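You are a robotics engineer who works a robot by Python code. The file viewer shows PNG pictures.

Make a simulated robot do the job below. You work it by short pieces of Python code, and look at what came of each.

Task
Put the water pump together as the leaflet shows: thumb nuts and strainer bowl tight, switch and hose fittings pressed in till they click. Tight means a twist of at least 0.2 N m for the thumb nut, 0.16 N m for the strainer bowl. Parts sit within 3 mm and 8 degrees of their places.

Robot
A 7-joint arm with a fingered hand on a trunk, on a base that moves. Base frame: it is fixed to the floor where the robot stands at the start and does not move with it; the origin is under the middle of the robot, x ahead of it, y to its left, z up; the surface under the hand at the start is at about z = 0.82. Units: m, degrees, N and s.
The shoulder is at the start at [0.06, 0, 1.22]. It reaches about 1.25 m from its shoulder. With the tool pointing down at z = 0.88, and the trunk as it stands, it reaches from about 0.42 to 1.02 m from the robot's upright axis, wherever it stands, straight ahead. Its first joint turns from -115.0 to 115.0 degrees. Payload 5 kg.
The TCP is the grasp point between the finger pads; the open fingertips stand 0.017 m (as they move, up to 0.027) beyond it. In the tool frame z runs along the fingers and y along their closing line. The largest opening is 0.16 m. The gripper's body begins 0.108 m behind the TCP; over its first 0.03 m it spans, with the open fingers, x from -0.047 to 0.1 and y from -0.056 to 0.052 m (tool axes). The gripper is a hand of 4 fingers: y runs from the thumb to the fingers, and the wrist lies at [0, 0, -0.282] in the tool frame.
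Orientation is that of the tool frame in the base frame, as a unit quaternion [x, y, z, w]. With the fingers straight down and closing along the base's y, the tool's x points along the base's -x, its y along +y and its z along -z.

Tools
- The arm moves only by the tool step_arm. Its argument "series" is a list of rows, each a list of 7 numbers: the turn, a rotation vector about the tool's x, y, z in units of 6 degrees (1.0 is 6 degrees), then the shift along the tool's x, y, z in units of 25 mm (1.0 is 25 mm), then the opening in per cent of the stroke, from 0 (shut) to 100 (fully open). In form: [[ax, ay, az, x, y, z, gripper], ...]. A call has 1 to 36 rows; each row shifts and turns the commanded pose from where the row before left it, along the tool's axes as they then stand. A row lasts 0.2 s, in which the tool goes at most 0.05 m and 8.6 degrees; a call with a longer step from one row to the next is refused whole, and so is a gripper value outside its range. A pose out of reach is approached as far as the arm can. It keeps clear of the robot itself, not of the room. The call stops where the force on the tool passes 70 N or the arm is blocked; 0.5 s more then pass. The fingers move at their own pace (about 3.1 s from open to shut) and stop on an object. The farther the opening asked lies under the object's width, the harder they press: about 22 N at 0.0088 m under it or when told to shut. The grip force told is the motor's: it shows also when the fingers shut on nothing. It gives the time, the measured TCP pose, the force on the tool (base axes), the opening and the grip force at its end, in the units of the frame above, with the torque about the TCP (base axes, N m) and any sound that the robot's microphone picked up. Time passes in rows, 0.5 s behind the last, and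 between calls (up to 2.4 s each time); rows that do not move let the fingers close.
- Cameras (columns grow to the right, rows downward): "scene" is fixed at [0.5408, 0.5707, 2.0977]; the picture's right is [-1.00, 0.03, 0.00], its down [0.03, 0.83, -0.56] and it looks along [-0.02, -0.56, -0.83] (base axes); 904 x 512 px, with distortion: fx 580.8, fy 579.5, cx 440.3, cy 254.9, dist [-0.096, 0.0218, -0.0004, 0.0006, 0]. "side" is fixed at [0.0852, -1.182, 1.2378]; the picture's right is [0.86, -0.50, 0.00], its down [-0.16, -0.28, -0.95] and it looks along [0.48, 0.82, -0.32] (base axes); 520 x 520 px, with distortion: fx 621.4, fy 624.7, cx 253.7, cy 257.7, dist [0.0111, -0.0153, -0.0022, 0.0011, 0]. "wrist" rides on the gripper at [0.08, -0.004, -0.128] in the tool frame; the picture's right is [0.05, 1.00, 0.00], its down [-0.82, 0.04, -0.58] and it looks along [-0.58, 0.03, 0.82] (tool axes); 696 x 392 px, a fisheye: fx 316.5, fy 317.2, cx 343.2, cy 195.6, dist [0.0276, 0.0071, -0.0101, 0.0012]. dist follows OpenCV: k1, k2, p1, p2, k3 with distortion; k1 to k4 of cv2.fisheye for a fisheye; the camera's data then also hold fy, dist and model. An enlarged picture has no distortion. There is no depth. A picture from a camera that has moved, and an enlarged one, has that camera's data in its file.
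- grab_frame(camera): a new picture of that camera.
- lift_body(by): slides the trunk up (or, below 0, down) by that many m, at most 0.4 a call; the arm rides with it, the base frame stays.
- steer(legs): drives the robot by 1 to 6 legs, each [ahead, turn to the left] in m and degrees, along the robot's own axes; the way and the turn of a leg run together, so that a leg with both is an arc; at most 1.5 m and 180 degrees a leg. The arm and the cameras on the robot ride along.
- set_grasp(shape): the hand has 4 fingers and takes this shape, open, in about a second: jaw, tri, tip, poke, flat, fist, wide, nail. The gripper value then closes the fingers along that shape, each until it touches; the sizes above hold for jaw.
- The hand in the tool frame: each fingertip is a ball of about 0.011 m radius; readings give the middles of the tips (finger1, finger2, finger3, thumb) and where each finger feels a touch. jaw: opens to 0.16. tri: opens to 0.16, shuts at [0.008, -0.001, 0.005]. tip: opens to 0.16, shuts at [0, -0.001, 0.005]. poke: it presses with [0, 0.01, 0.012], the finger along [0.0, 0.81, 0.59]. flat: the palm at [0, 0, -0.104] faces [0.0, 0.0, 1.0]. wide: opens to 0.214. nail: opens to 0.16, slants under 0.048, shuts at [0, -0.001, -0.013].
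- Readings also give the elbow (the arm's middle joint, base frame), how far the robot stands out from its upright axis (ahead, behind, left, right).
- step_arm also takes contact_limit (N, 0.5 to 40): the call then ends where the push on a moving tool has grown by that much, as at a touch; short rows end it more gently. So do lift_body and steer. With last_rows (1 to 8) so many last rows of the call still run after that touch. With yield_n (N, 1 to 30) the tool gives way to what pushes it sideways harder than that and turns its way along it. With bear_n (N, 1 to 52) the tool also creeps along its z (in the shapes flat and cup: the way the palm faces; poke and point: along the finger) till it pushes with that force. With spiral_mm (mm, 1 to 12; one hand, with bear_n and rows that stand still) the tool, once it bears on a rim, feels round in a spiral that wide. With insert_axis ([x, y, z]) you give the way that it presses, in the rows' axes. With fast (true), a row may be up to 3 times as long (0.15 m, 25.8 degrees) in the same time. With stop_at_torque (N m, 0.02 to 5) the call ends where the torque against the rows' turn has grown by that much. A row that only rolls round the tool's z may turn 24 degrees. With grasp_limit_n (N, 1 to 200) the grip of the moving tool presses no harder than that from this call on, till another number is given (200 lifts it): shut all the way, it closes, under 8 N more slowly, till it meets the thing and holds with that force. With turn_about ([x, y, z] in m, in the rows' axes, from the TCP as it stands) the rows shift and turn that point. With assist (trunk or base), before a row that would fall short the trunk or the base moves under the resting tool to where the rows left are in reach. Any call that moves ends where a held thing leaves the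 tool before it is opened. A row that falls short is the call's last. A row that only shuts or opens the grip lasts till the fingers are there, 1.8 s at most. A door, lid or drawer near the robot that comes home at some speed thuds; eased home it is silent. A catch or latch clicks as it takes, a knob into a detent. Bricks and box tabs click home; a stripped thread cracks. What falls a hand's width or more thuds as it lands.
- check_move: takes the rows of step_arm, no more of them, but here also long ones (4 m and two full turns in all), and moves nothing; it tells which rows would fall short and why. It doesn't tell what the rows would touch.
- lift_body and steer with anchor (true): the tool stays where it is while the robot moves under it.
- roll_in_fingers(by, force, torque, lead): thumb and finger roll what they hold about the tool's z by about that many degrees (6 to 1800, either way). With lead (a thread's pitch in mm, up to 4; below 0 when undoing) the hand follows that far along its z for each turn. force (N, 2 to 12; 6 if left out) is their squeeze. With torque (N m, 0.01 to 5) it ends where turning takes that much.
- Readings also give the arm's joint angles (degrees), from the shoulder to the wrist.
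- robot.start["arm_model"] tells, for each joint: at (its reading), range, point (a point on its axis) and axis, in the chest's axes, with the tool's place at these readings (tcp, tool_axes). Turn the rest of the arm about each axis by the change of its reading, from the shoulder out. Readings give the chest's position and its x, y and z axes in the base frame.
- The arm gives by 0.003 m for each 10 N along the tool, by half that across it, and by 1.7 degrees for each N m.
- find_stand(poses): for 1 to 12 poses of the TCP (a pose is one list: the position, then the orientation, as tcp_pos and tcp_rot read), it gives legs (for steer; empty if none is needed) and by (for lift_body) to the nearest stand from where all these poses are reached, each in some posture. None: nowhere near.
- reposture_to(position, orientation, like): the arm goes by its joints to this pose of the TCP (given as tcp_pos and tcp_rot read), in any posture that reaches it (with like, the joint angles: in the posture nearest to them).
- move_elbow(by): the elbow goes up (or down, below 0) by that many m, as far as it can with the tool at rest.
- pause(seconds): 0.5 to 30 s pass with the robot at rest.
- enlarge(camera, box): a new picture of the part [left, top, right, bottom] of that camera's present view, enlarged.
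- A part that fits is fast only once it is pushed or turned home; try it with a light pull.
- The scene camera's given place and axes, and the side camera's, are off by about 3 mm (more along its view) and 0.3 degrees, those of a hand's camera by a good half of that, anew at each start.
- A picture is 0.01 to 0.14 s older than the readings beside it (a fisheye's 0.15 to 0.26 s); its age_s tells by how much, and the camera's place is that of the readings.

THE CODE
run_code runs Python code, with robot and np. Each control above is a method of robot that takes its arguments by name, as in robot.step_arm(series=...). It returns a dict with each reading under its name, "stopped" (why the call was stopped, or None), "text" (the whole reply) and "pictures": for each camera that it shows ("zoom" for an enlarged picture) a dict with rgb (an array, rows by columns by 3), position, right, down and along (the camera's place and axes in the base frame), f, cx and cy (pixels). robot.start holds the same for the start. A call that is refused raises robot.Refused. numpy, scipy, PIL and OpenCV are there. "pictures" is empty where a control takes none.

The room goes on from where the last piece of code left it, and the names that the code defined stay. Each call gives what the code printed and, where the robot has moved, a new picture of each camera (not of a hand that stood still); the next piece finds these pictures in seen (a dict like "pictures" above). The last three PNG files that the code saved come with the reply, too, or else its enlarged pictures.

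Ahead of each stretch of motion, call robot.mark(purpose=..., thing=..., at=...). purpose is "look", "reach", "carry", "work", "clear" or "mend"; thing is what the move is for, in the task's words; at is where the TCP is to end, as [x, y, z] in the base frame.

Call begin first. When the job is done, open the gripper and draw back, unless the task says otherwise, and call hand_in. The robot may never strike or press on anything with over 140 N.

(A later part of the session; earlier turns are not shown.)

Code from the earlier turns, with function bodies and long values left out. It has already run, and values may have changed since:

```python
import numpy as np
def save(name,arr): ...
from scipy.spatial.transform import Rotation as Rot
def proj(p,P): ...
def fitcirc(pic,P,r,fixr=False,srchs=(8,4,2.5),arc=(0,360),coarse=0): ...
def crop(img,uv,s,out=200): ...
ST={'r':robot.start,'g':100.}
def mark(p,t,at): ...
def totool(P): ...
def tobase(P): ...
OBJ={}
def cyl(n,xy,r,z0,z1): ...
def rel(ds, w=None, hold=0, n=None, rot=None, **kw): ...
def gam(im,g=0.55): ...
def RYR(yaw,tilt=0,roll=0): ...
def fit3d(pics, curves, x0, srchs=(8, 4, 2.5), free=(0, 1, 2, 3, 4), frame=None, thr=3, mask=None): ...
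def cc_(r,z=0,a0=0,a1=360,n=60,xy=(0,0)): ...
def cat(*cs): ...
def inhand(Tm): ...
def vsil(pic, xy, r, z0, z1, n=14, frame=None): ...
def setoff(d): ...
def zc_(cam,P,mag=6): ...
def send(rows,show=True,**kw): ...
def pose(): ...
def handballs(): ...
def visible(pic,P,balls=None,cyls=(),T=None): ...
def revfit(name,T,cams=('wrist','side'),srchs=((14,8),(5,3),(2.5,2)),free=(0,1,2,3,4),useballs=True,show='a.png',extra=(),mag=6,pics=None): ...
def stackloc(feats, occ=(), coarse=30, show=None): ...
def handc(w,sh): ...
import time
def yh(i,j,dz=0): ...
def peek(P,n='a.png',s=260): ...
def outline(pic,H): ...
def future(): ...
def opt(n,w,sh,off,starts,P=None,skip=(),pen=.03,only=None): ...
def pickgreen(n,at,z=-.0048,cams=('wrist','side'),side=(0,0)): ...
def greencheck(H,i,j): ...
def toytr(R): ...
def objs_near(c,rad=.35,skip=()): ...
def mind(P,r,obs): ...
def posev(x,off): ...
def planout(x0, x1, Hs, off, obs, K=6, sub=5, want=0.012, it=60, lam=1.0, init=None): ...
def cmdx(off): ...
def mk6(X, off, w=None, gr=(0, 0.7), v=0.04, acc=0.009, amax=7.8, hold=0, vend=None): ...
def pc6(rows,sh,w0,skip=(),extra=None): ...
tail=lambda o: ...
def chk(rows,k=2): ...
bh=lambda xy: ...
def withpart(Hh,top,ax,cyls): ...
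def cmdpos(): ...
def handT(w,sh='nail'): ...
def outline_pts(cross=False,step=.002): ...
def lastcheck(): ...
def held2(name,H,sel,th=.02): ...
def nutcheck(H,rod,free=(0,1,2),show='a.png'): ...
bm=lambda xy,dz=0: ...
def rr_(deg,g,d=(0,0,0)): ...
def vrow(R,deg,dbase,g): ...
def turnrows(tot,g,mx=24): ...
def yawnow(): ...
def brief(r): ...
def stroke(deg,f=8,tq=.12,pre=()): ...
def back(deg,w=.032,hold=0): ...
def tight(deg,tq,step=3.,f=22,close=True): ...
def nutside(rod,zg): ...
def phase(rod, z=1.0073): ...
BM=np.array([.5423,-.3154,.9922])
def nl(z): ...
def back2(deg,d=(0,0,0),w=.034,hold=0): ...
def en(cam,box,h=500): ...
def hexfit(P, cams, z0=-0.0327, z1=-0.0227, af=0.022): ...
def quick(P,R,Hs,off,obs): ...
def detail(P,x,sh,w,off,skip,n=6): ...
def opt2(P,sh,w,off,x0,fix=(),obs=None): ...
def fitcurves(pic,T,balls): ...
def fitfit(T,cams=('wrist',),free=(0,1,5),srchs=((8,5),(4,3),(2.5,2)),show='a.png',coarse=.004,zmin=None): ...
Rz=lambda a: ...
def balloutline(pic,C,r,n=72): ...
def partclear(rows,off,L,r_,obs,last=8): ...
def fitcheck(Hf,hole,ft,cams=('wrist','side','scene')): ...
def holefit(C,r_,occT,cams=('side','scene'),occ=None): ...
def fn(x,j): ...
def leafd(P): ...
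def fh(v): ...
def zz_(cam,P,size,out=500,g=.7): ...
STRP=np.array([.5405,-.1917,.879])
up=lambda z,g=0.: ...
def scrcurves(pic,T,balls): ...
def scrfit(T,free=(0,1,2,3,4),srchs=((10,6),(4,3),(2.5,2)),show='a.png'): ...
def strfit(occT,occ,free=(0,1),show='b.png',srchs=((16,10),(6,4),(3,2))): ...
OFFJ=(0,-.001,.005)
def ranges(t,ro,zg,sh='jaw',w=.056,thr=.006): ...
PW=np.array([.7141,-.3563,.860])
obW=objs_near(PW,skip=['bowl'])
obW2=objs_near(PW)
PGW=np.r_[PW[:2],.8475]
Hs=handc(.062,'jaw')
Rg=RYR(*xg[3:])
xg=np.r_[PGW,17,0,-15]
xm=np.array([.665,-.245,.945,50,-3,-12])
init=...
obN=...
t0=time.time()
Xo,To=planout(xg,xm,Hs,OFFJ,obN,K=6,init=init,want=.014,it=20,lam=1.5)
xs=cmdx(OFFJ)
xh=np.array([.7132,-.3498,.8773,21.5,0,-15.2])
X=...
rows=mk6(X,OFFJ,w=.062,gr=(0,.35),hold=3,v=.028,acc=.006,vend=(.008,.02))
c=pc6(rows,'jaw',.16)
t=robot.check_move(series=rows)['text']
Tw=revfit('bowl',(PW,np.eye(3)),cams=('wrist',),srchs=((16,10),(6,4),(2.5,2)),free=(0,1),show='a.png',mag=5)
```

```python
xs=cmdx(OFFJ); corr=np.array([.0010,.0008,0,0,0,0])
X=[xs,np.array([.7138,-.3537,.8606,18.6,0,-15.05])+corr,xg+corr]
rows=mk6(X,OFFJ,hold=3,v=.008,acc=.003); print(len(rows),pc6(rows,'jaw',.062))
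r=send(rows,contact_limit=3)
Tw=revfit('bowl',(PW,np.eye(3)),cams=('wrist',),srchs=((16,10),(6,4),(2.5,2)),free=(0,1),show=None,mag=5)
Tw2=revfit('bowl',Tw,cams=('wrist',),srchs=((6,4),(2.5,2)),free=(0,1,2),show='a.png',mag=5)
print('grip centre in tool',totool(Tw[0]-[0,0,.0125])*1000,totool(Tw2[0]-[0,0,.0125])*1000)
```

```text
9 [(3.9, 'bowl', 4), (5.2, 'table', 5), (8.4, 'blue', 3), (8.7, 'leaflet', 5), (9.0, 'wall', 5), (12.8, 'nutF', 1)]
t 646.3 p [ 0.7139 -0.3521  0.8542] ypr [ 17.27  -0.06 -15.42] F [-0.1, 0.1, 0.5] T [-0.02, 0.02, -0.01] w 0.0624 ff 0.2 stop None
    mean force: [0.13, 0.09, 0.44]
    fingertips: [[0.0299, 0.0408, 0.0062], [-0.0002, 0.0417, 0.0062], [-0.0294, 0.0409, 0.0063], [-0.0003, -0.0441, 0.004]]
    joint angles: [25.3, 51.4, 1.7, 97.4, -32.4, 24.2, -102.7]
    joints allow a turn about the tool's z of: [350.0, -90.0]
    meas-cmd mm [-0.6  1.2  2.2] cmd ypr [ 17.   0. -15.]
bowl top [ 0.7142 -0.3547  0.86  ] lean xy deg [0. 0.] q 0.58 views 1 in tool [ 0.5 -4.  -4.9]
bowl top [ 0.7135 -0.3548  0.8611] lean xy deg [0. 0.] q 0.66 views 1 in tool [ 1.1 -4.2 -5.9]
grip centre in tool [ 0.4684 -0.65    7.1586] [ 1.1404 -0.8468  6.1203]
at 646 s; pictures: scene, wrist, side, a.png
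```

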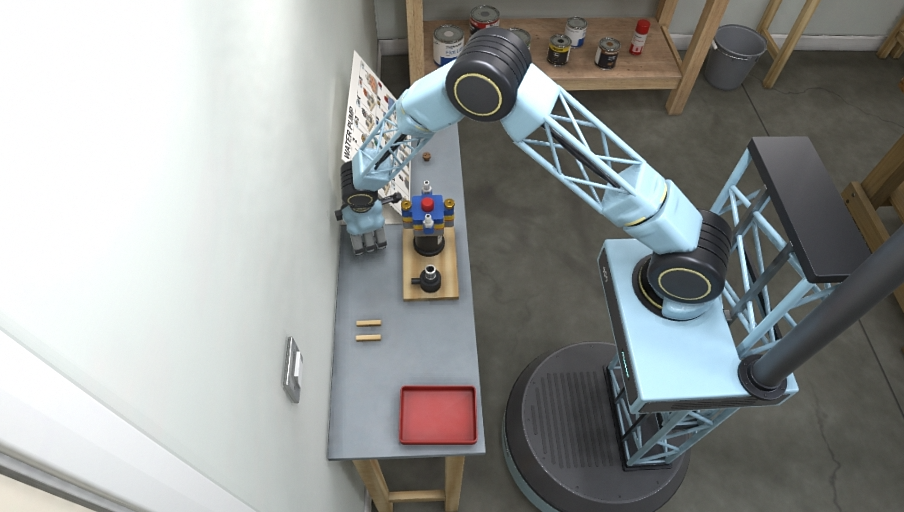

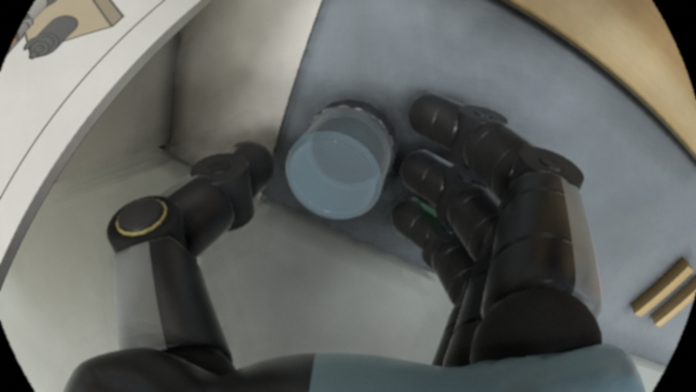

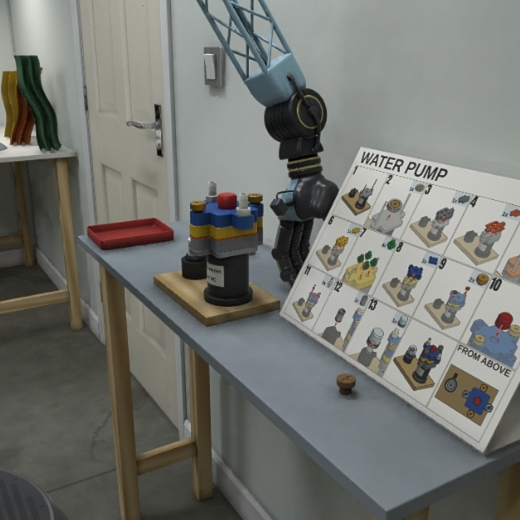

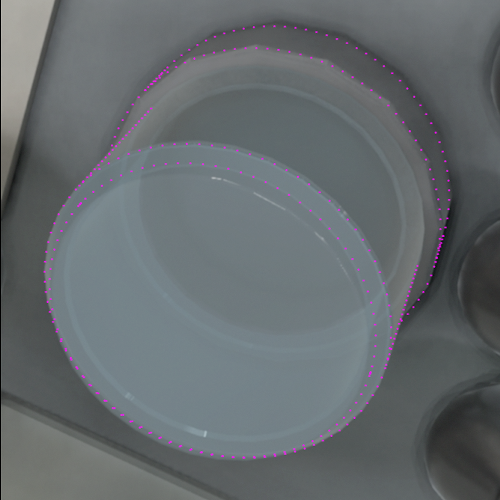

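```python
r=rel([((0,0,-.001),1),((0,0,-.0012),1)],w=.056,contact_limit=3)
mark('carry','strainer bowl',STRP+[0,0,.03])
R=ST['cmd'][1]
up=lambda z,g=0.: [0,0,0]+[float(v) for v in R.T@np.array([0,0,z])/.025]+[g]
r=send([up(-.00003)]*7,grasp_limit_n=8)
Tw2=revfit('bowl',Tw,cams=('wrist',),srchs=((16,10),(6,4),(2.5,2)),free=(0,1,2,3,4),show='a.png',mag=5)
```

```text
t 647.2 p [ 0.7141 -0.3533  0.8514] ypr [ 17.26  -0.09 -15.38] F [1.0, 0.3, 0.0] T [-0.01, 0.0, 0.0] w 0.0557 ff 0.1 stop None
    fingertips: [[0.0306, 0.0389, 0.0058], [-0.0009, 0.0396, 0.0054], [-0.0295, 0.0386, 0.0059], [0.0002, -0.0402, 0.0045]]
    joint angles: [25.2, 51.7, 1.6, 97.3, -32.4, 24.0, -102.6]
    joints allow a turn about the tool's z of: [350.0, -90.0]
    meas-cmd mm [-0.3  0.   1.6] cmd ypr [ 17.   0. -15.]
t 649.5 p [ 0.7141 -0.3533  0.8517] ypr [ 17.26  -0.09 -15.36] F [0.5, 0.4, -0.4] T [0.03, 0.0, 0.01] w 0.0304 ff 6.0 stop None
    mean force: [-0.09, -0.08, 0.0]
    fingertips: [[0.0297, 0.0111, 0.0059], [-0.0001, 0.0354, 0.0059], [-0.0297, 0.0101, 0.0074], [-0.0001, -0.0368, 0.0038]]
    touch: [[0.0231, 0.0082, 0.0136], -, [-0.0234, 0.0069, 0.0139], [-0.0004, -0.0273, 0.0001]]
    joint angles: [25.2, 51.7, 1.7, 97.3, -32.4, 24.1, -102.6]
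    joints allow a turn about the tool's z of: [350.0, -90.0]
    meas-cmd mm [-0.3  0.   2.1] cmd ypr [ 17.   0. -15.]
bowl top [ 0.7133 -0.3553  0.8613] lean xy deg [-3.01  2.46] q 0.46 views 1 in tool [ 1.3 -4.1 -8.8]
at 650 s; pictures: scene, wrist, side, a.png
```

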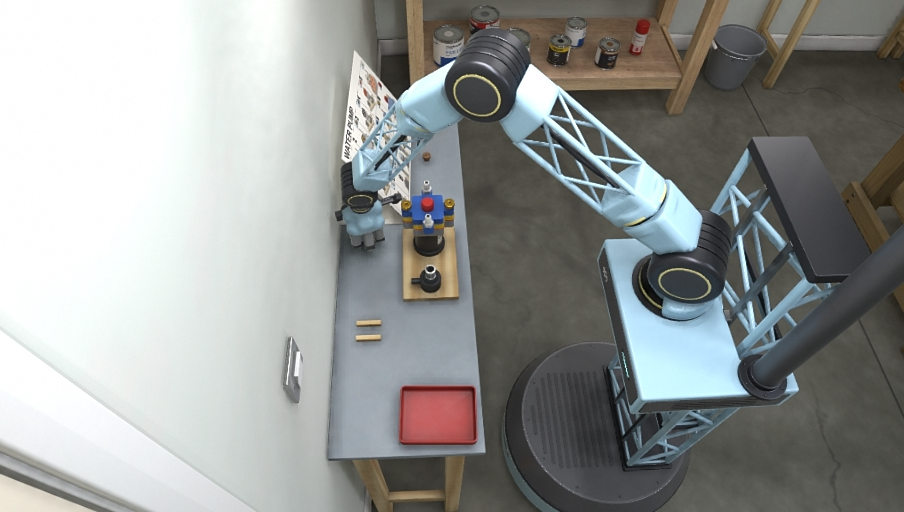

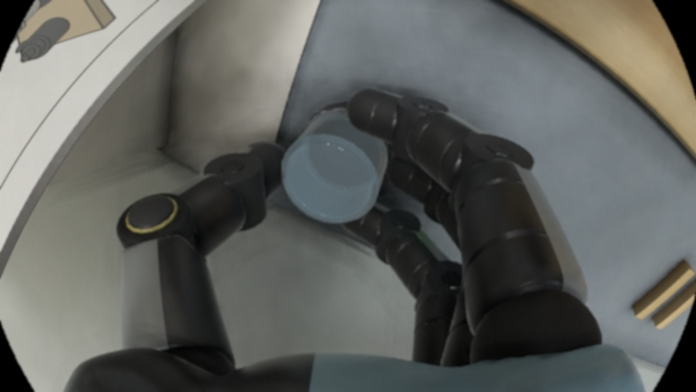

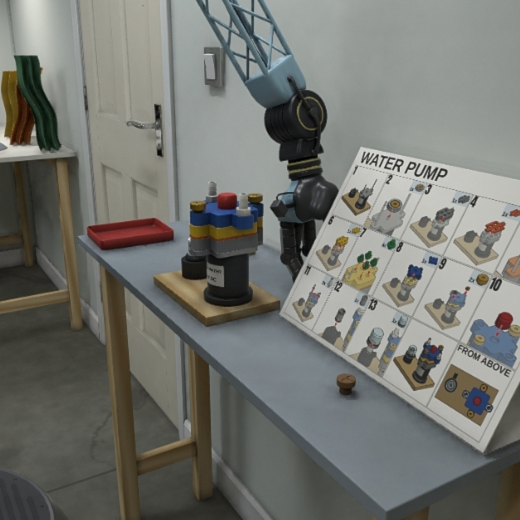

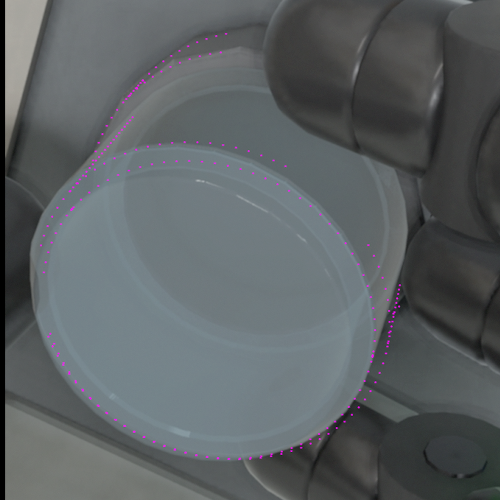

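```python
R=ST['cmd'][1]
upv=lambda v,g=0.: [0,0,0]+[float(a) for a in R.T@np.array(v)/.025]+[g]
r=send([up(-.00003)]*3+[upv([0,.0003,.0015]),upv([0,.0006,.003]),upv([0,.0008,.004])]+[up(0)]*3,grasp_limit_n=10)
Tw2=revfit('bowl',(tobase([.0011,-.005,-.0088]),np.eye(3)),cams=('wrist',),srchs=((20,14),(8,4),(2.5,2)),free=(0,1,2,3,4),show='a.png',mag=5)
```

```text
t 651.5 p [ 0.7171 -0.3506  0.86  ] ypr [ 17.23  -0.1  -15.3 ] F [1.2, 0.3, -0.9] T [0.01, -0.01, -0.06] w 0.0291 ff 7.5 stop None
    mean force: [0.06, 0.22, -0.29]
    fingertips: [[0.0297, 0.0111, 0.0059], [-0.0004, 0.0331, 0.0064], [-0.0299, 0.0107, 0.0071], [0.0005, -0.0341, 0.0038]]
    touch: [[0.0242, 0.0081, 0.0156], [0.0004, 0.0237, 0.0075], [-0.0238, 0.0079, 0.0164], [-0.0005, -0.0242, 0.0012]]
    joint angles: [25.3, 51.0, 2.0, 97.4, -32.3, 24.7, -102.7]
    joints allow a turn about the tool's z of: [350.0, -90.0]
    meas-cmd mm [2.6 1.  1.9] cmd ypr [ 17.   0. -15.]
bowl top [ 0.7172 -0.3519  0.8701] lean xy deg [-0.9  3.9] q 0.68 views 1 in tool [ 0.2 -3.9 -9.4]
at 652 s; pictures: scene, wrist, side, a.png
```

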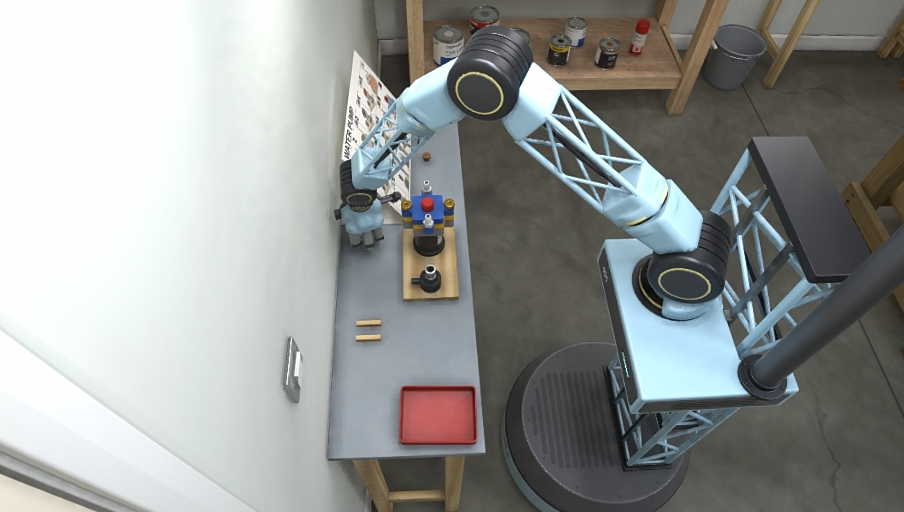

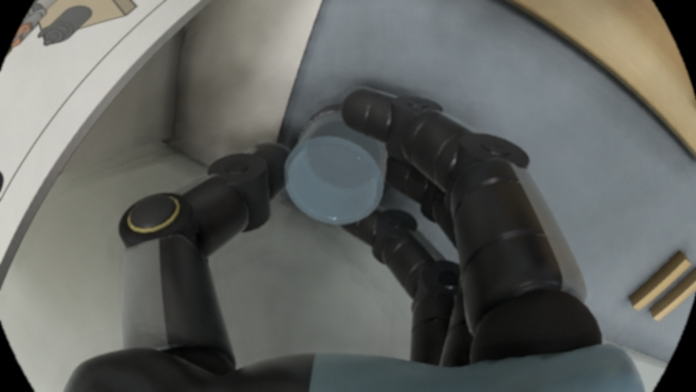

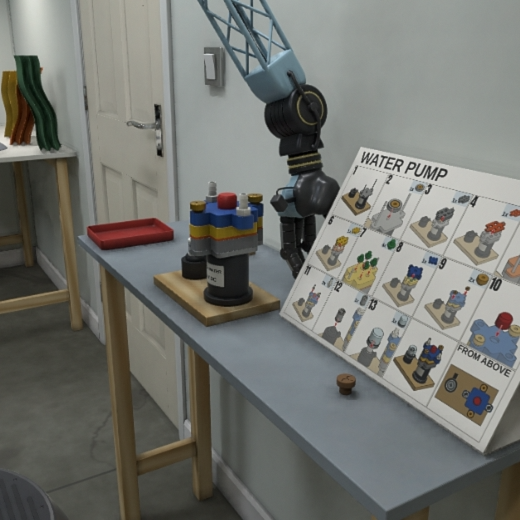

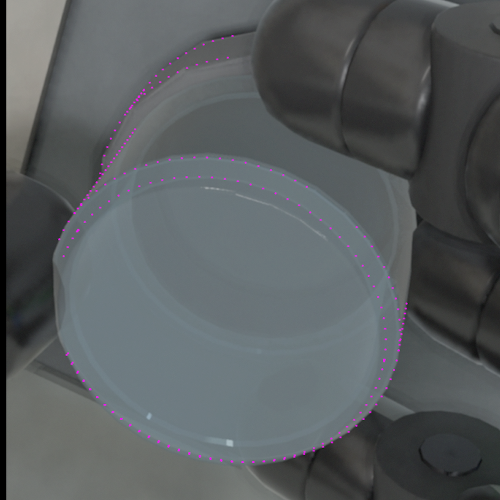

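```python
OBJ['bowl']=[]
Hb_=inhand(Tw2); off=Hb_[0]; xs=cmdx(off); print(xs)
ax=Tw2[1][:,2]; Rfix=Rot.from_rotvec(np.cross(ax,[0,0,1])).as_matrix(); a=toytr(Rz(84-17)@Rfix@ST['cmd'][1]); of=np.array([a[0],-a[2],a[1]]); print(of)
BL_=.0405; tg=np.r_[STRP[:2],.9085+.006+BL_]
dtop=RYR(*xg[3:])@(off-np.array(OFFJ)); print(dtop)
def W_(v): v=np.array(v,float); return np.r_[posev(v,OFFJ)[0]+RYR(*v[3:])@off,v[3:]]
X=[xs,W_([.7125,-.3498,.8755,22,0,-15.2]),W_([.704,-.331,.902,30.5,-1,-15.5]),W_([.688,-.295,.925,38,-1,-15]),np.r_[.645,-.235,.962,55,-.5,-13],np.r_[tg+[.03,.0,.014],of-[6,0,0]],np.r_[tg,of]]
rows=mk6(X,off,hold=3,v=.025,acc=.005,vend=(.004,.006)); c=pc6(rows,'jaw',.047); print(len(rows),c)
rows_=[rw[:6]+[.047/.0016] for rw in rows]; print(pc6(rows_,'jaw',.047))
p,R=ST['cmd']; m=[]; obs=objs_near(BM,.6); tt=np.linspace(0,6.28,16,endpoint=False)
for rw in rows:
    p=p+R@np.array(rw[3:6])*.025; R=R@Rot.from_rotvec(np.radians(np.array(rw[:3])*6)).as_matrix(); Rb2=R@Hb_[1]
    Q=np.vstack([p+R@off+np.stack([r_*np.cos(tt),r_*np.sin(tt),z+0*tt],1)@Rb2.T for r_,z in((.026,-BL_),(.02,-BL_),(.0235,0))]); m.append(mind(Q,np.zeros(len(Q)),obs).min())
print(np.round(np.array(m)*1000))
for dz in (.045,.03,.015,.004,0):
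    print(dz,[(y,detail(np.r_[STRP[:2],.9095+dz],of+[y-84,0,0],'jaw',.047,off,['screen','strainer'],1)[0][:2]) for y in (90,84,70,50,40)])
print(robot.check_move(series=rows)['text'][:100])
```

```text
[  0.7146  -0.353    0.8681  17.      -0.     -15.    ]
[ 83.9362   0.2835 -11.0119]
[-0.0005  0.0008  0.0146]
22 [(7.7, 'blue', 0), (9.6, 'wall', 0), (10.4, 'leaflet', 0), (12.4, 'nutF', 0), (13.8, 'yellow', 0), (17.8, 'screen', 18)]
[(7.7, 'blue', 0), (9.6, 'wall', 0), (10.4, 'leaflet', 0), (12.4, 'nutF', 0), (13.8, 'yellow', 0), (20.7, 'screen', 17)]
[11. 21. 35. 50. 57. 61. 54. 51. 51. 50. 44. 27. 20. 20. 16. 13. 10.  9.  9.  9.  9.  9.]
0.045 [(90, (38.4, 'blue')), (84, (39.1, 'fitB')), (70, (31.9, 'blue')), (50, (18.1, 'blue')), (40, (11.8, 'blue'))]
0.03 [(90, (26.1, 'fitB')), (84, (27.7, 'fitB')), (70, (27.1, 'fitB')), (50, (16.0, 'blue')), (40, (6.6, 'blue'))]
0.015 [(90, (14.0, 'fitB')), (84, (18.7, 'fitB')), (70, (17.9, 'fitB')), (50, (15.6, 'blue')), (40, (6.1, 'blue'))]
0.004 [(90, (7.2, 'fitB')), (84, (13.4, 'fitB')), (70, (13.8, 'fitB')), (50, (15.6, 'blue')), (40, (6.1, 'blue'))]
0 [(90, (5.5, 'fitB')), (84, (12.1, 'fitB')), (70, (13.0, 'fitB')), (50, (16.0, 'blue')), (40, (6.6, 'blue'))]
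every row is in reach
fingertips at the last pose, as now bent (base frame): [[0.527, -0.22, 0.936],
at 652 s; pictures: scene, wrist, side
```

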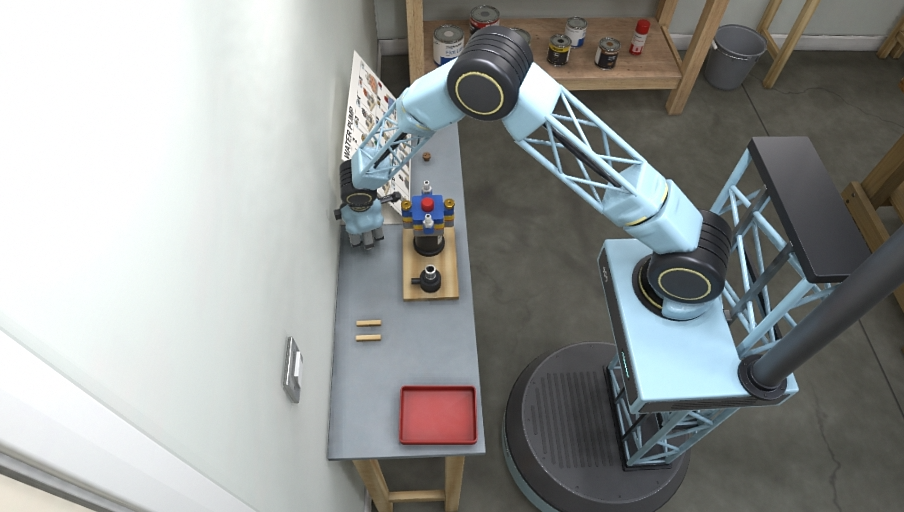

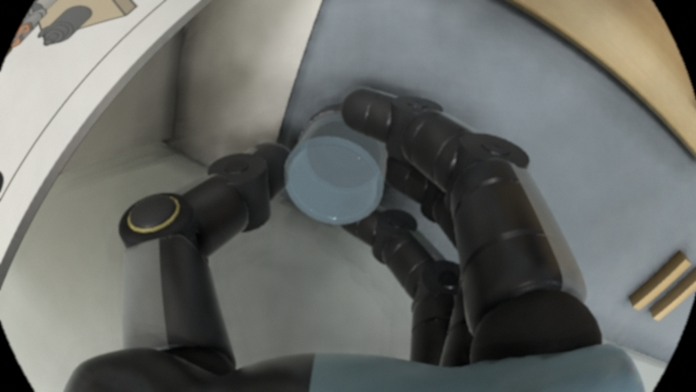

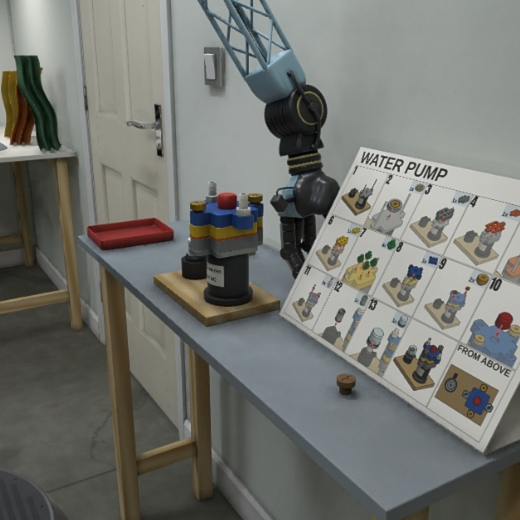

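```python
r=send(rows)
p,R=pose(); Tn=(p+R@Hb_[0],R@Hb_[1])
Tw2=revfit('bowl',Tn,cams=('wrist',),srchs=((20,14),(8,4),(2.5,2)),free=(0,1,2,3,4),show='a.png',mag=5)
save('c.png',np.hstack([zz_('scene',STRP+[0,0,.04],.10,600,.6),zz_('side',STRP+[0,0,.04],.10,600,.6)]))
```

```text
t 656.0 p [ 0.5376 -0.1927  0.9461] ypr [ 84.12  -0.31 -11.37] F [-0.4, 0.6, -0.7] T [-0.02, -0.01, -0.01] w 0.0279 ff 6.9 stop None
    mean force: [0.02, -0.36, -0.51]
    fingertips: [[0.0297, 0.0111, 0.0059], [-0.0003, 0.0321, 0.0063], [-0.0301, 0.0094, 0.0076], [0.0005, -0.0341, 0.0038]]
    touch: [[0.0238, 0.0075, 0.0163], [-0.0003, 0.0227, 0.0081], [-0.0238, 0.0084, 0.0169], [0.0006, -0.0236, 0.0021]]
    joint angles: [47.4, 30.4, 26.7, 133.1, -47.7, 12.3, -153.1]
    joints allow a turn about the tool's z of: [360.0, -40.0]
    meas-cmd mm [-1.  -1.5  1. ] cmd ypr [ 83.99  -0.28 -11.01]
bowl top [ 0.5394 -0.1935  0.9564] lean xy deg [-1.71 -0.97] q 0.65 views 1 in tool [ 0.5 -3.9 -9.8]
at 656 s; pictures: scene, wrist, side, a.png, c.png
```

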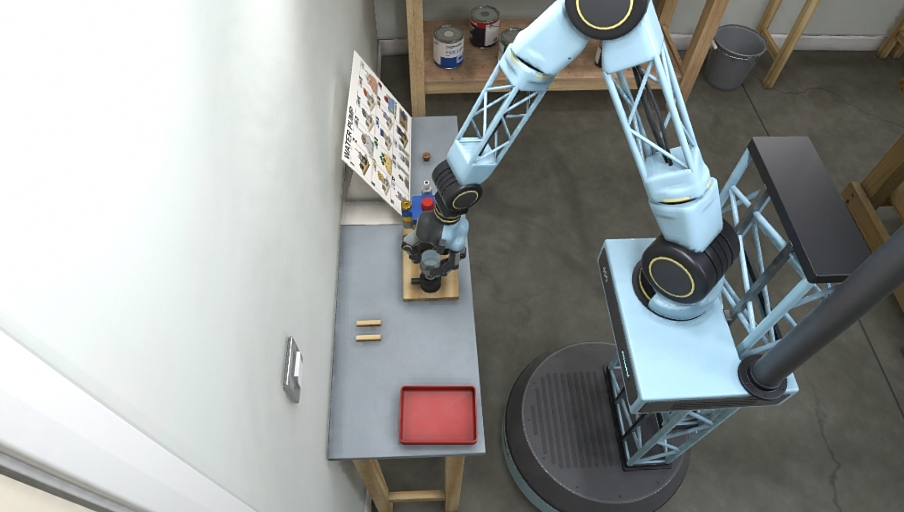

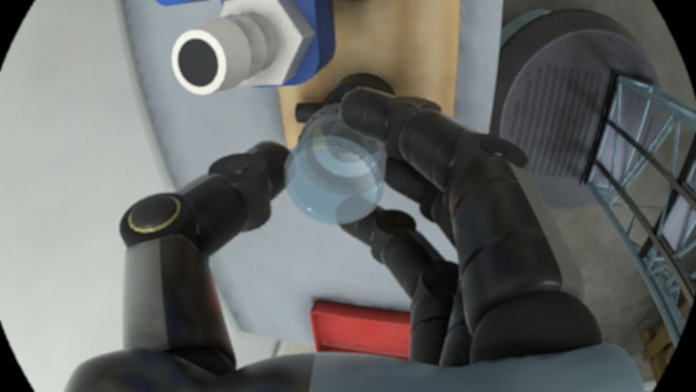

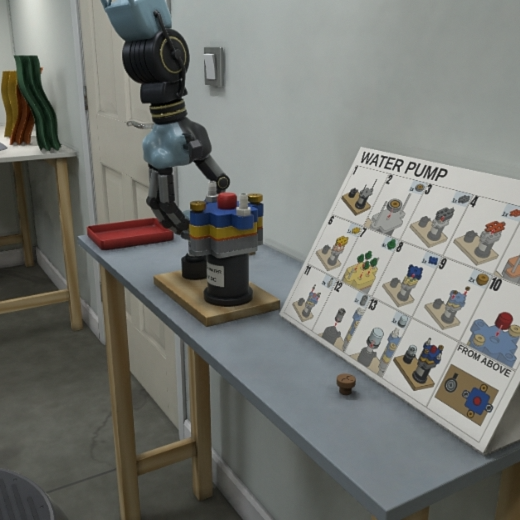

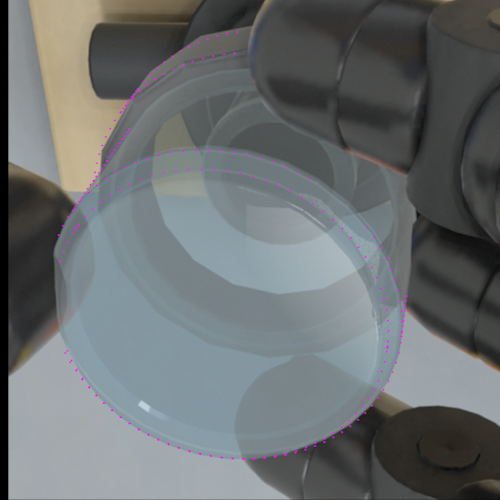

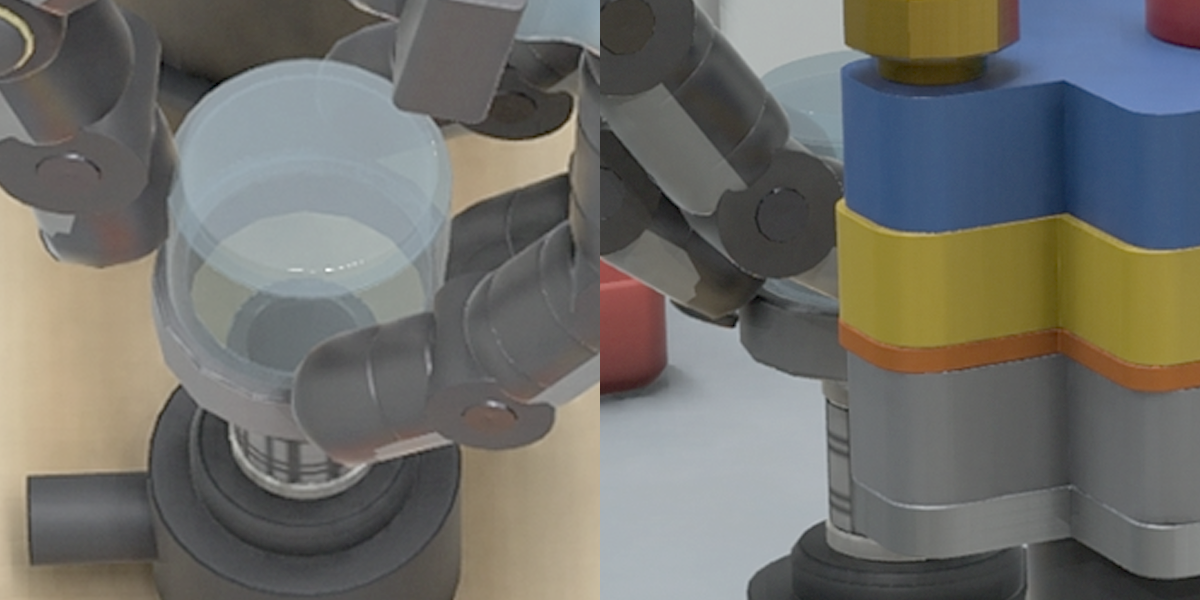

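```python
def bowlcurves(pic,T,balls,rin=.0197):
    c=T[1].T@(pic['position']-T[0]); cn=c[:2]/np.linalg.norm(c[:2]); cs=[]
    P,Tn=cc_(.0235,-.0022,n=90); k=P[:,:2]@cn/.0235>-.15; cs.append((P[k],Tn[k]))
    P,Tn=cc_(.0225,-.0003,n=90); k=P[:,:2]@cn/.0225<-.35; cs.append((P[k],Tn[k]))
    cs.append(vsil(pic,(0,0),.0235,-.028,-.005,n=12,frame=T))
    P,Tn=cc_(.0258,-BL_,n=90); k=P[:,:2]@cn/.0258>.15; cs.append((P[k],Tn[k]))
    P,Tn=cc_(rin,-BL_,n=90); k=P[:,:2]@cn/rin<-.2; cs.append((P[k],Tn[k]))
    P,Tn=cat(*cs); W=P@T[1].T+T[0]; ok=visible(pic,W,balls); return P[ok],Tn[ok]
def bowlfit(T,cams=('scene','wrist'),free=(0,1,2,3,4),srchs=((12,8),(5,3),(2.5,2)),show='a.png',rin=.0197):
    mid=T[0]-T[1][:,2]*.02; pics=[zc_(c,mid,5 if c=='wrist' else 6) for c in cams]; balls=handballs(); x=np.r_[T[0],Rot.from_matrix(T[1]).as_euler('xyz')]
    for s in srchs: T,x,q,ims=fit3d(pics,[bowlcurves(p_,T,balls,rin) for p_ in pics],x,srchs=s,free=free,thr=1.0)
    print('bowl top',T[0],'bottom',T[0]-T[1][:,2]*BL_,'lean',np.round(np.degrees(T[1][:2,2]),2),'q',round(q,2),'in tool',np.round(totool(T[0])*1000,1))
    if show: save(show,np.hstack([gam(crop(im,proj(p_,mid)[0],.08*p_['f']/np.linalg.norm(mid-p_['position']),800),.7) for im,p_ in zip(ims,pics)]))
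    return T
stackloc([(np.r_[.5417,-.2634,1.0242],.0044),(np.r_[STRP[:2],.9085],.013)],show='b.png')
p,R=pose(); Tn=(p+R@Hb_[0],R@Hb_[1])
Tb=bowlfit(Tn)
Tb1=bowlfit(Tb,cams=('scene',),free=(0,1,3,4),show=None); Tb2=bowlfit(Tb,cams=('wrist',),free=(0,1,3,4),show=None); print(STRP)
```

```text
stackloc [-0.01 -0.62  2.31] q 0.68 n 2 true-cmd [-1.  -0.9 -1.3]
bowl top [ 0.5393 -0.1933  0.9546] bottom [ 0.5398 -0.1933  0.9141] lean [-0.81  0.04] q 0.76 in tool [  0.9  -3.9 -10.3]
bowl top [ 0.5386 -0.1938  0.9546] bottom [ 0.5394 -0.193   0.9141] lean [-1.14 -1.02] q 0.95 in tool [  1.5  -3.3 -10.4]
bowl top [ 0.5393 -0.1933  0.9546] bottom [ 0.5399 -0.1934  0.9141] lean [-0.88  0.12] q 0.83 in tool [  0.9  -3.9 -10.3]
[ 0.5405 -0.1917  0.879 ]
at 656 s; pictures: b.png, a.png
```

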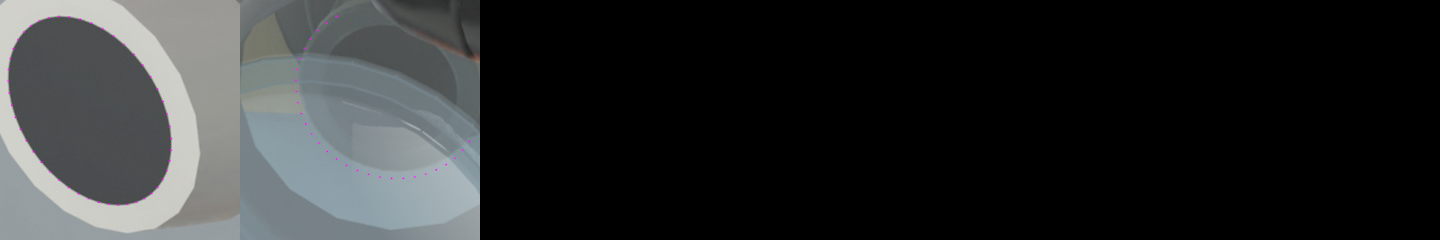

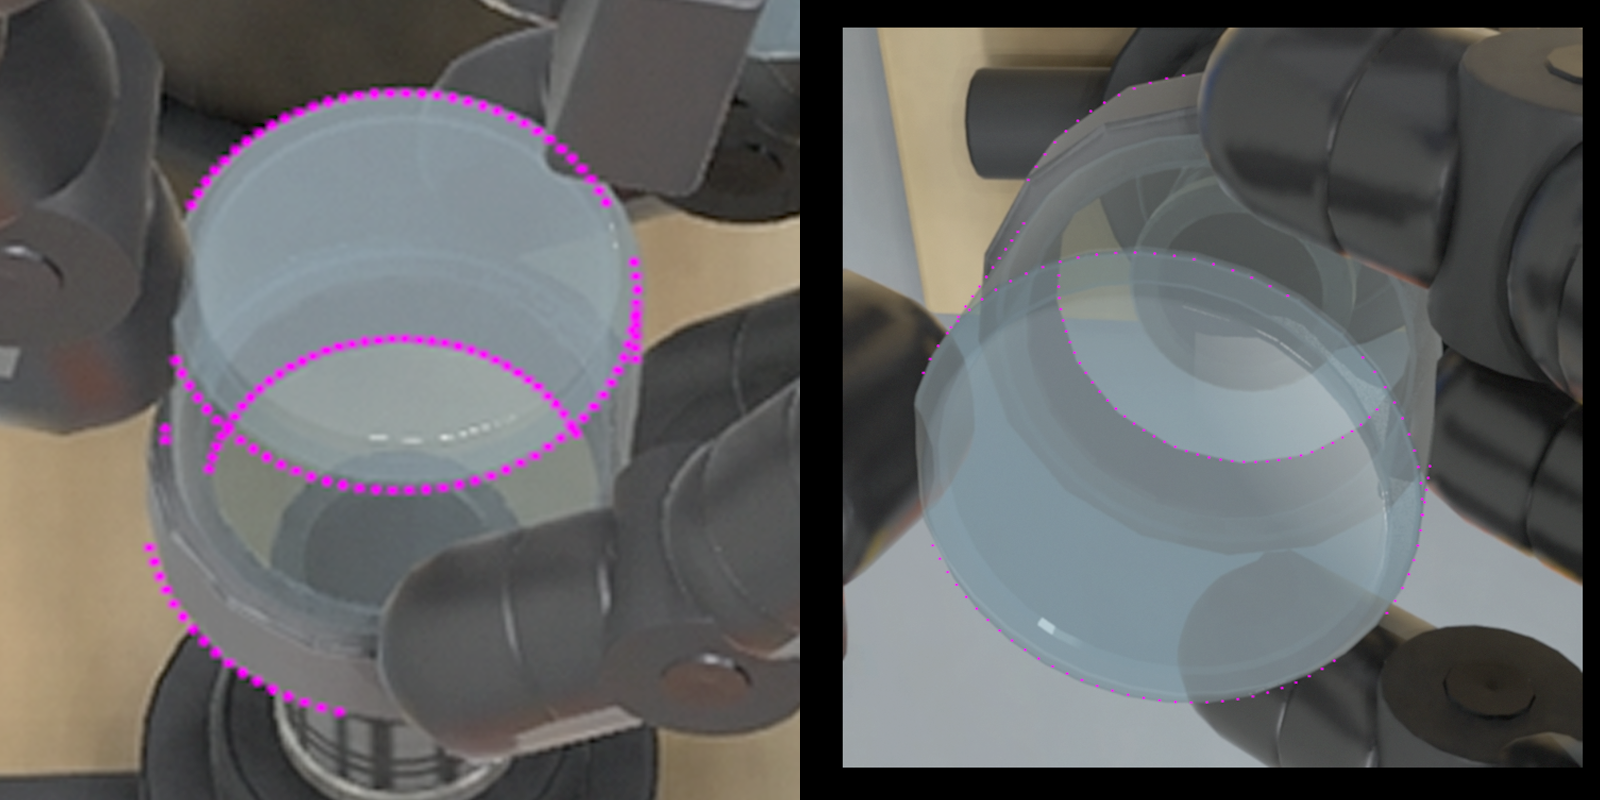

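```python
Hb_=inhand(Tb)
r=rel([((.0012,.0011,-.010),2),((0,0,-.016),3),((0,0,-.005),2)],rot=(-.3,1.0,0),hold=3)
p,R=pose(); Tn=(p+R@Hb_[0],R@Hb_[1])
S1=strfit(Tn,[(.0265,-BL_,0)],show='b.png'); setoff(np.r_[(S1-STRP)[:2],0])
p,R=pose(); Tn=(p+R@Hb_[0],R@Hb_[1])
Tb=bowlfit(Tn)
Tb1=bowlfit(Tb,cams=('scene',),free=(0,1,3,4),show=None); print(STRP)
```

```text
t 658.1 p [ 0.5396 -0.1909  0.915 ] ypr [ 84.11   0.22 -10.39] F [-0.9, -1.1, 0.0] T [-0.01, -0.01, -0.01] w 0.0279 ff 6.9 stop None
    mean force: [-0.23, -0.29, -0.48]
    fingertips: [[0.0297, 0.0111, 0.0059], [-0.0003, 0.0321, 0.0063], [-0.0301, 0.0094, 0.0076], [0.0005, -0.0341, 0.0038]]
    touch: [[0.0243, 0.0065, 0.0157], [0.0002, 0.0226, 0.0076], [-0.0249, 0.0082, 0.0174], [0.0002, -0.0235, 0.002]]
    joint angles: [40.1, 33.2, 19.3, 132.4, -51.5, 9.4, -148.4]
    joints allow a turn about the tool's z of: [360.0, -40.0]
    meas-cmd mm [-0.1 -0.8  0.9] cmd ypr [ 83.99   0.12 -10.05]
strainer [ 0.5423 -0.1925  0.869 ] q 0.67
bowl top [ 0.54   -0.1905  0.9245] bottom [ 0.5408 -0.1902  0.884 ] lean [-1.12 -0.5 ] q 0.63 in tool [ 0.2 -3.9 -9. ]
bowl top [ 0.5393 -0.1891  0.9245] bottom [ 0.5429 -0.1928  0.8843] lean [-5.09  5.15] q 0.53 in tool [-1.1 -3.1 -9.1]
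[ 0.5405 -0.1917  0.879 ]
at 658 s; pictures: scene, wrist, side, b.png, a.png
```

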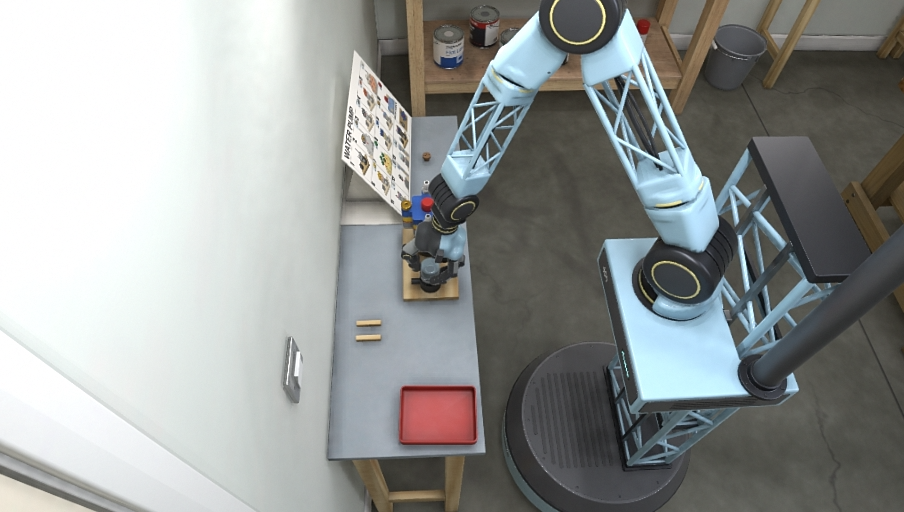

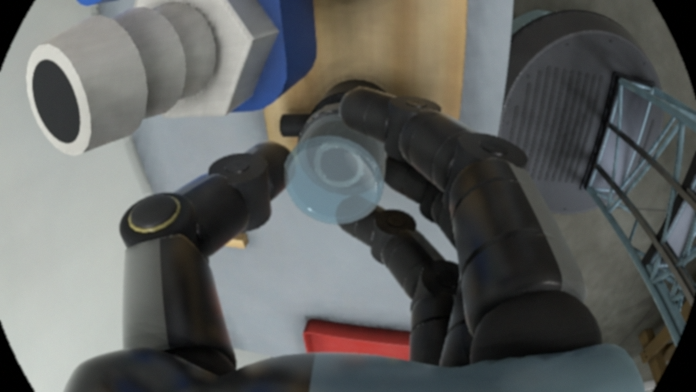

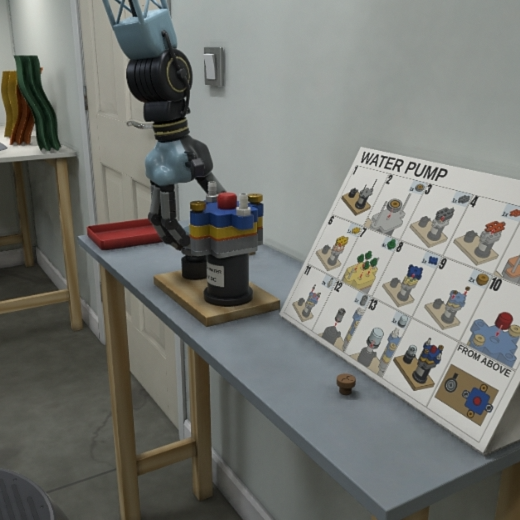

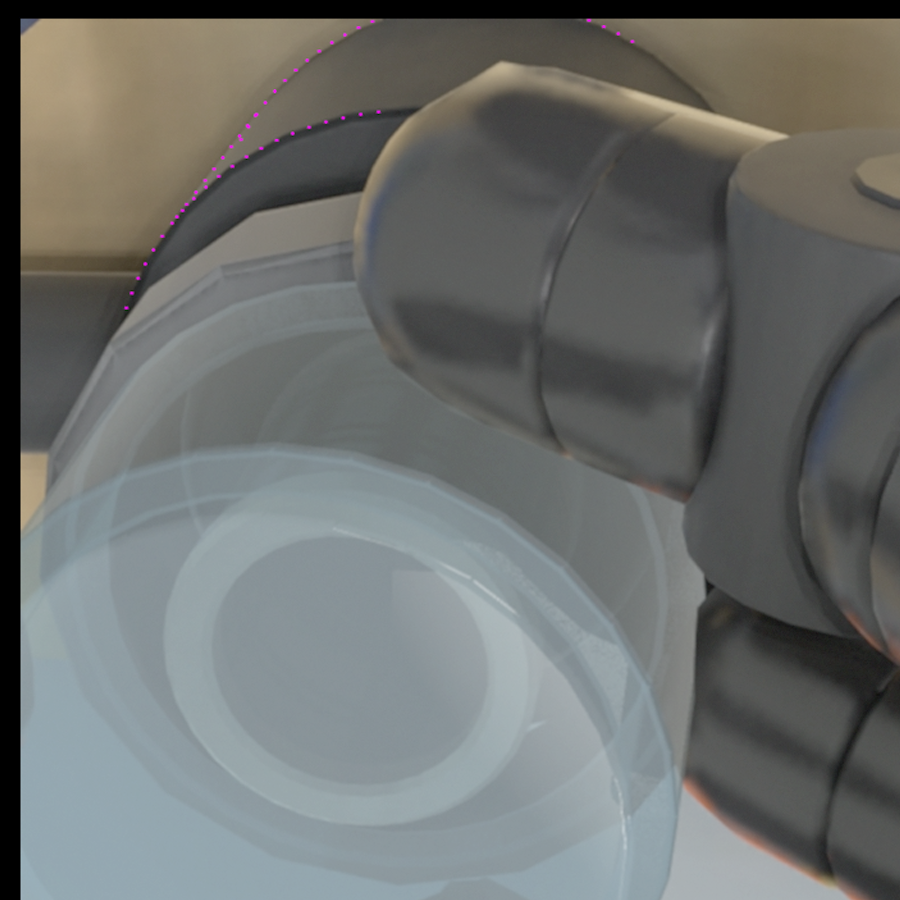

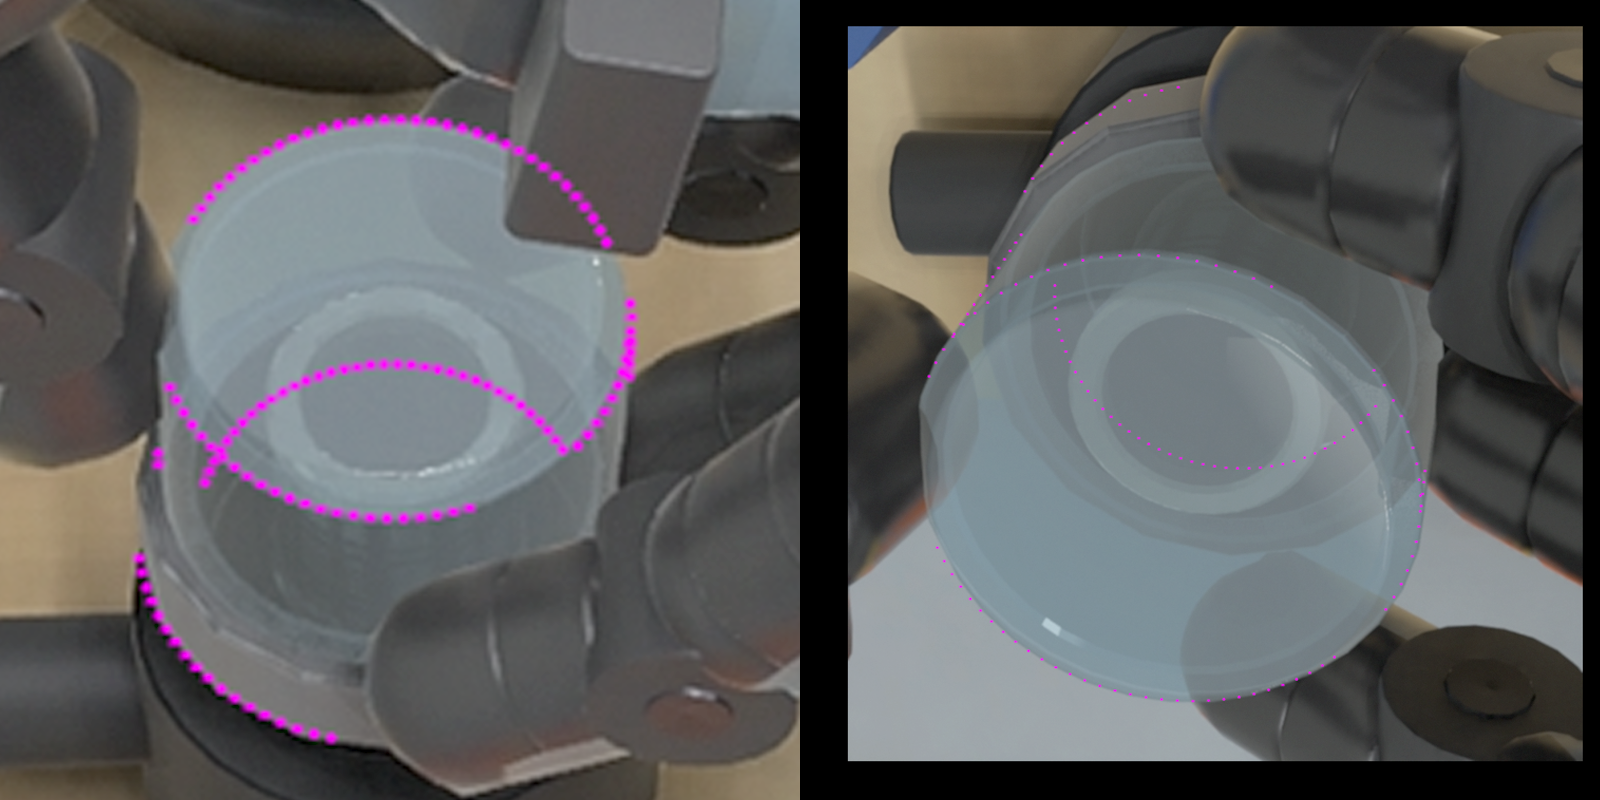

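```python
_bc=bowlcurves
def bowlcurves(pic,T,balls,rin=None):
    P,Tn=_bc(pic,T,balls,rin or .0197)
    if rin is None: k=~((np.abs(np.hypot(P[:,0],P[:,1])-.0197)<1e-5)); P,Tn=P[k],Tn[k]
    return P,Tn
stackloc([(np.r_[.5417,-.2634,1.0242],.0044),(np.r_[STRP[:2],.9085],.0129),(np.r_[STRP[:2],.9083],.0095)],show='b.png')
p,R=pose(); Tn=(p+R@Hb_[0],R@Hb_[1]); print(Tn[0],np.degrees(Tn[1][:2,2]))
Tb=bowlfit(Tn,free=(0,1,2),rin=None)
Tb1=bowlfit(Tn,cams=('scene','side'),free=(0,1,2),rin=None,show='c.png')
S1=strfit(Tn,[(.0265,-BL_,0)],show=None)
pic=zc_('scene',STRP+[0,0,.03]); print(fitcirc(pic,STRP+[0,0,.0295],.0129,fixr=True,coarse=8,srchs=(3,2)))
```

```text
stackloc [-0.98 -0.94  1.24] q 0.46 n 3 true-cmd [-1.   0.9 -0.3]
[ 0.5407 -0.1903  0.9246] [0.2205 0.4662]
bowl top [ 0.5407 -0.1903  0.9245] bottom [ 0.5405 -0.1906  0.884 ] lean [0.22 0.47] q 0.82 in tool [  0.9  -3.9 -10.3]
bowl top [ 0.5405 -0.1915  0.9228] bottom [ 0.5404 -0.1918  0.8823] lean [0.22 0.47] q 0.64 in tool [ 2.2 -3.6 -8.5]
strainer [ 0.5414 -0.1909  0.869 ] q 0.64
(array([ 0.5403, -0.19  ,  0.9085]), 0.0129, 0.9027777777777778)
at 658 s; pictures: b.png, a.png, c.png
```

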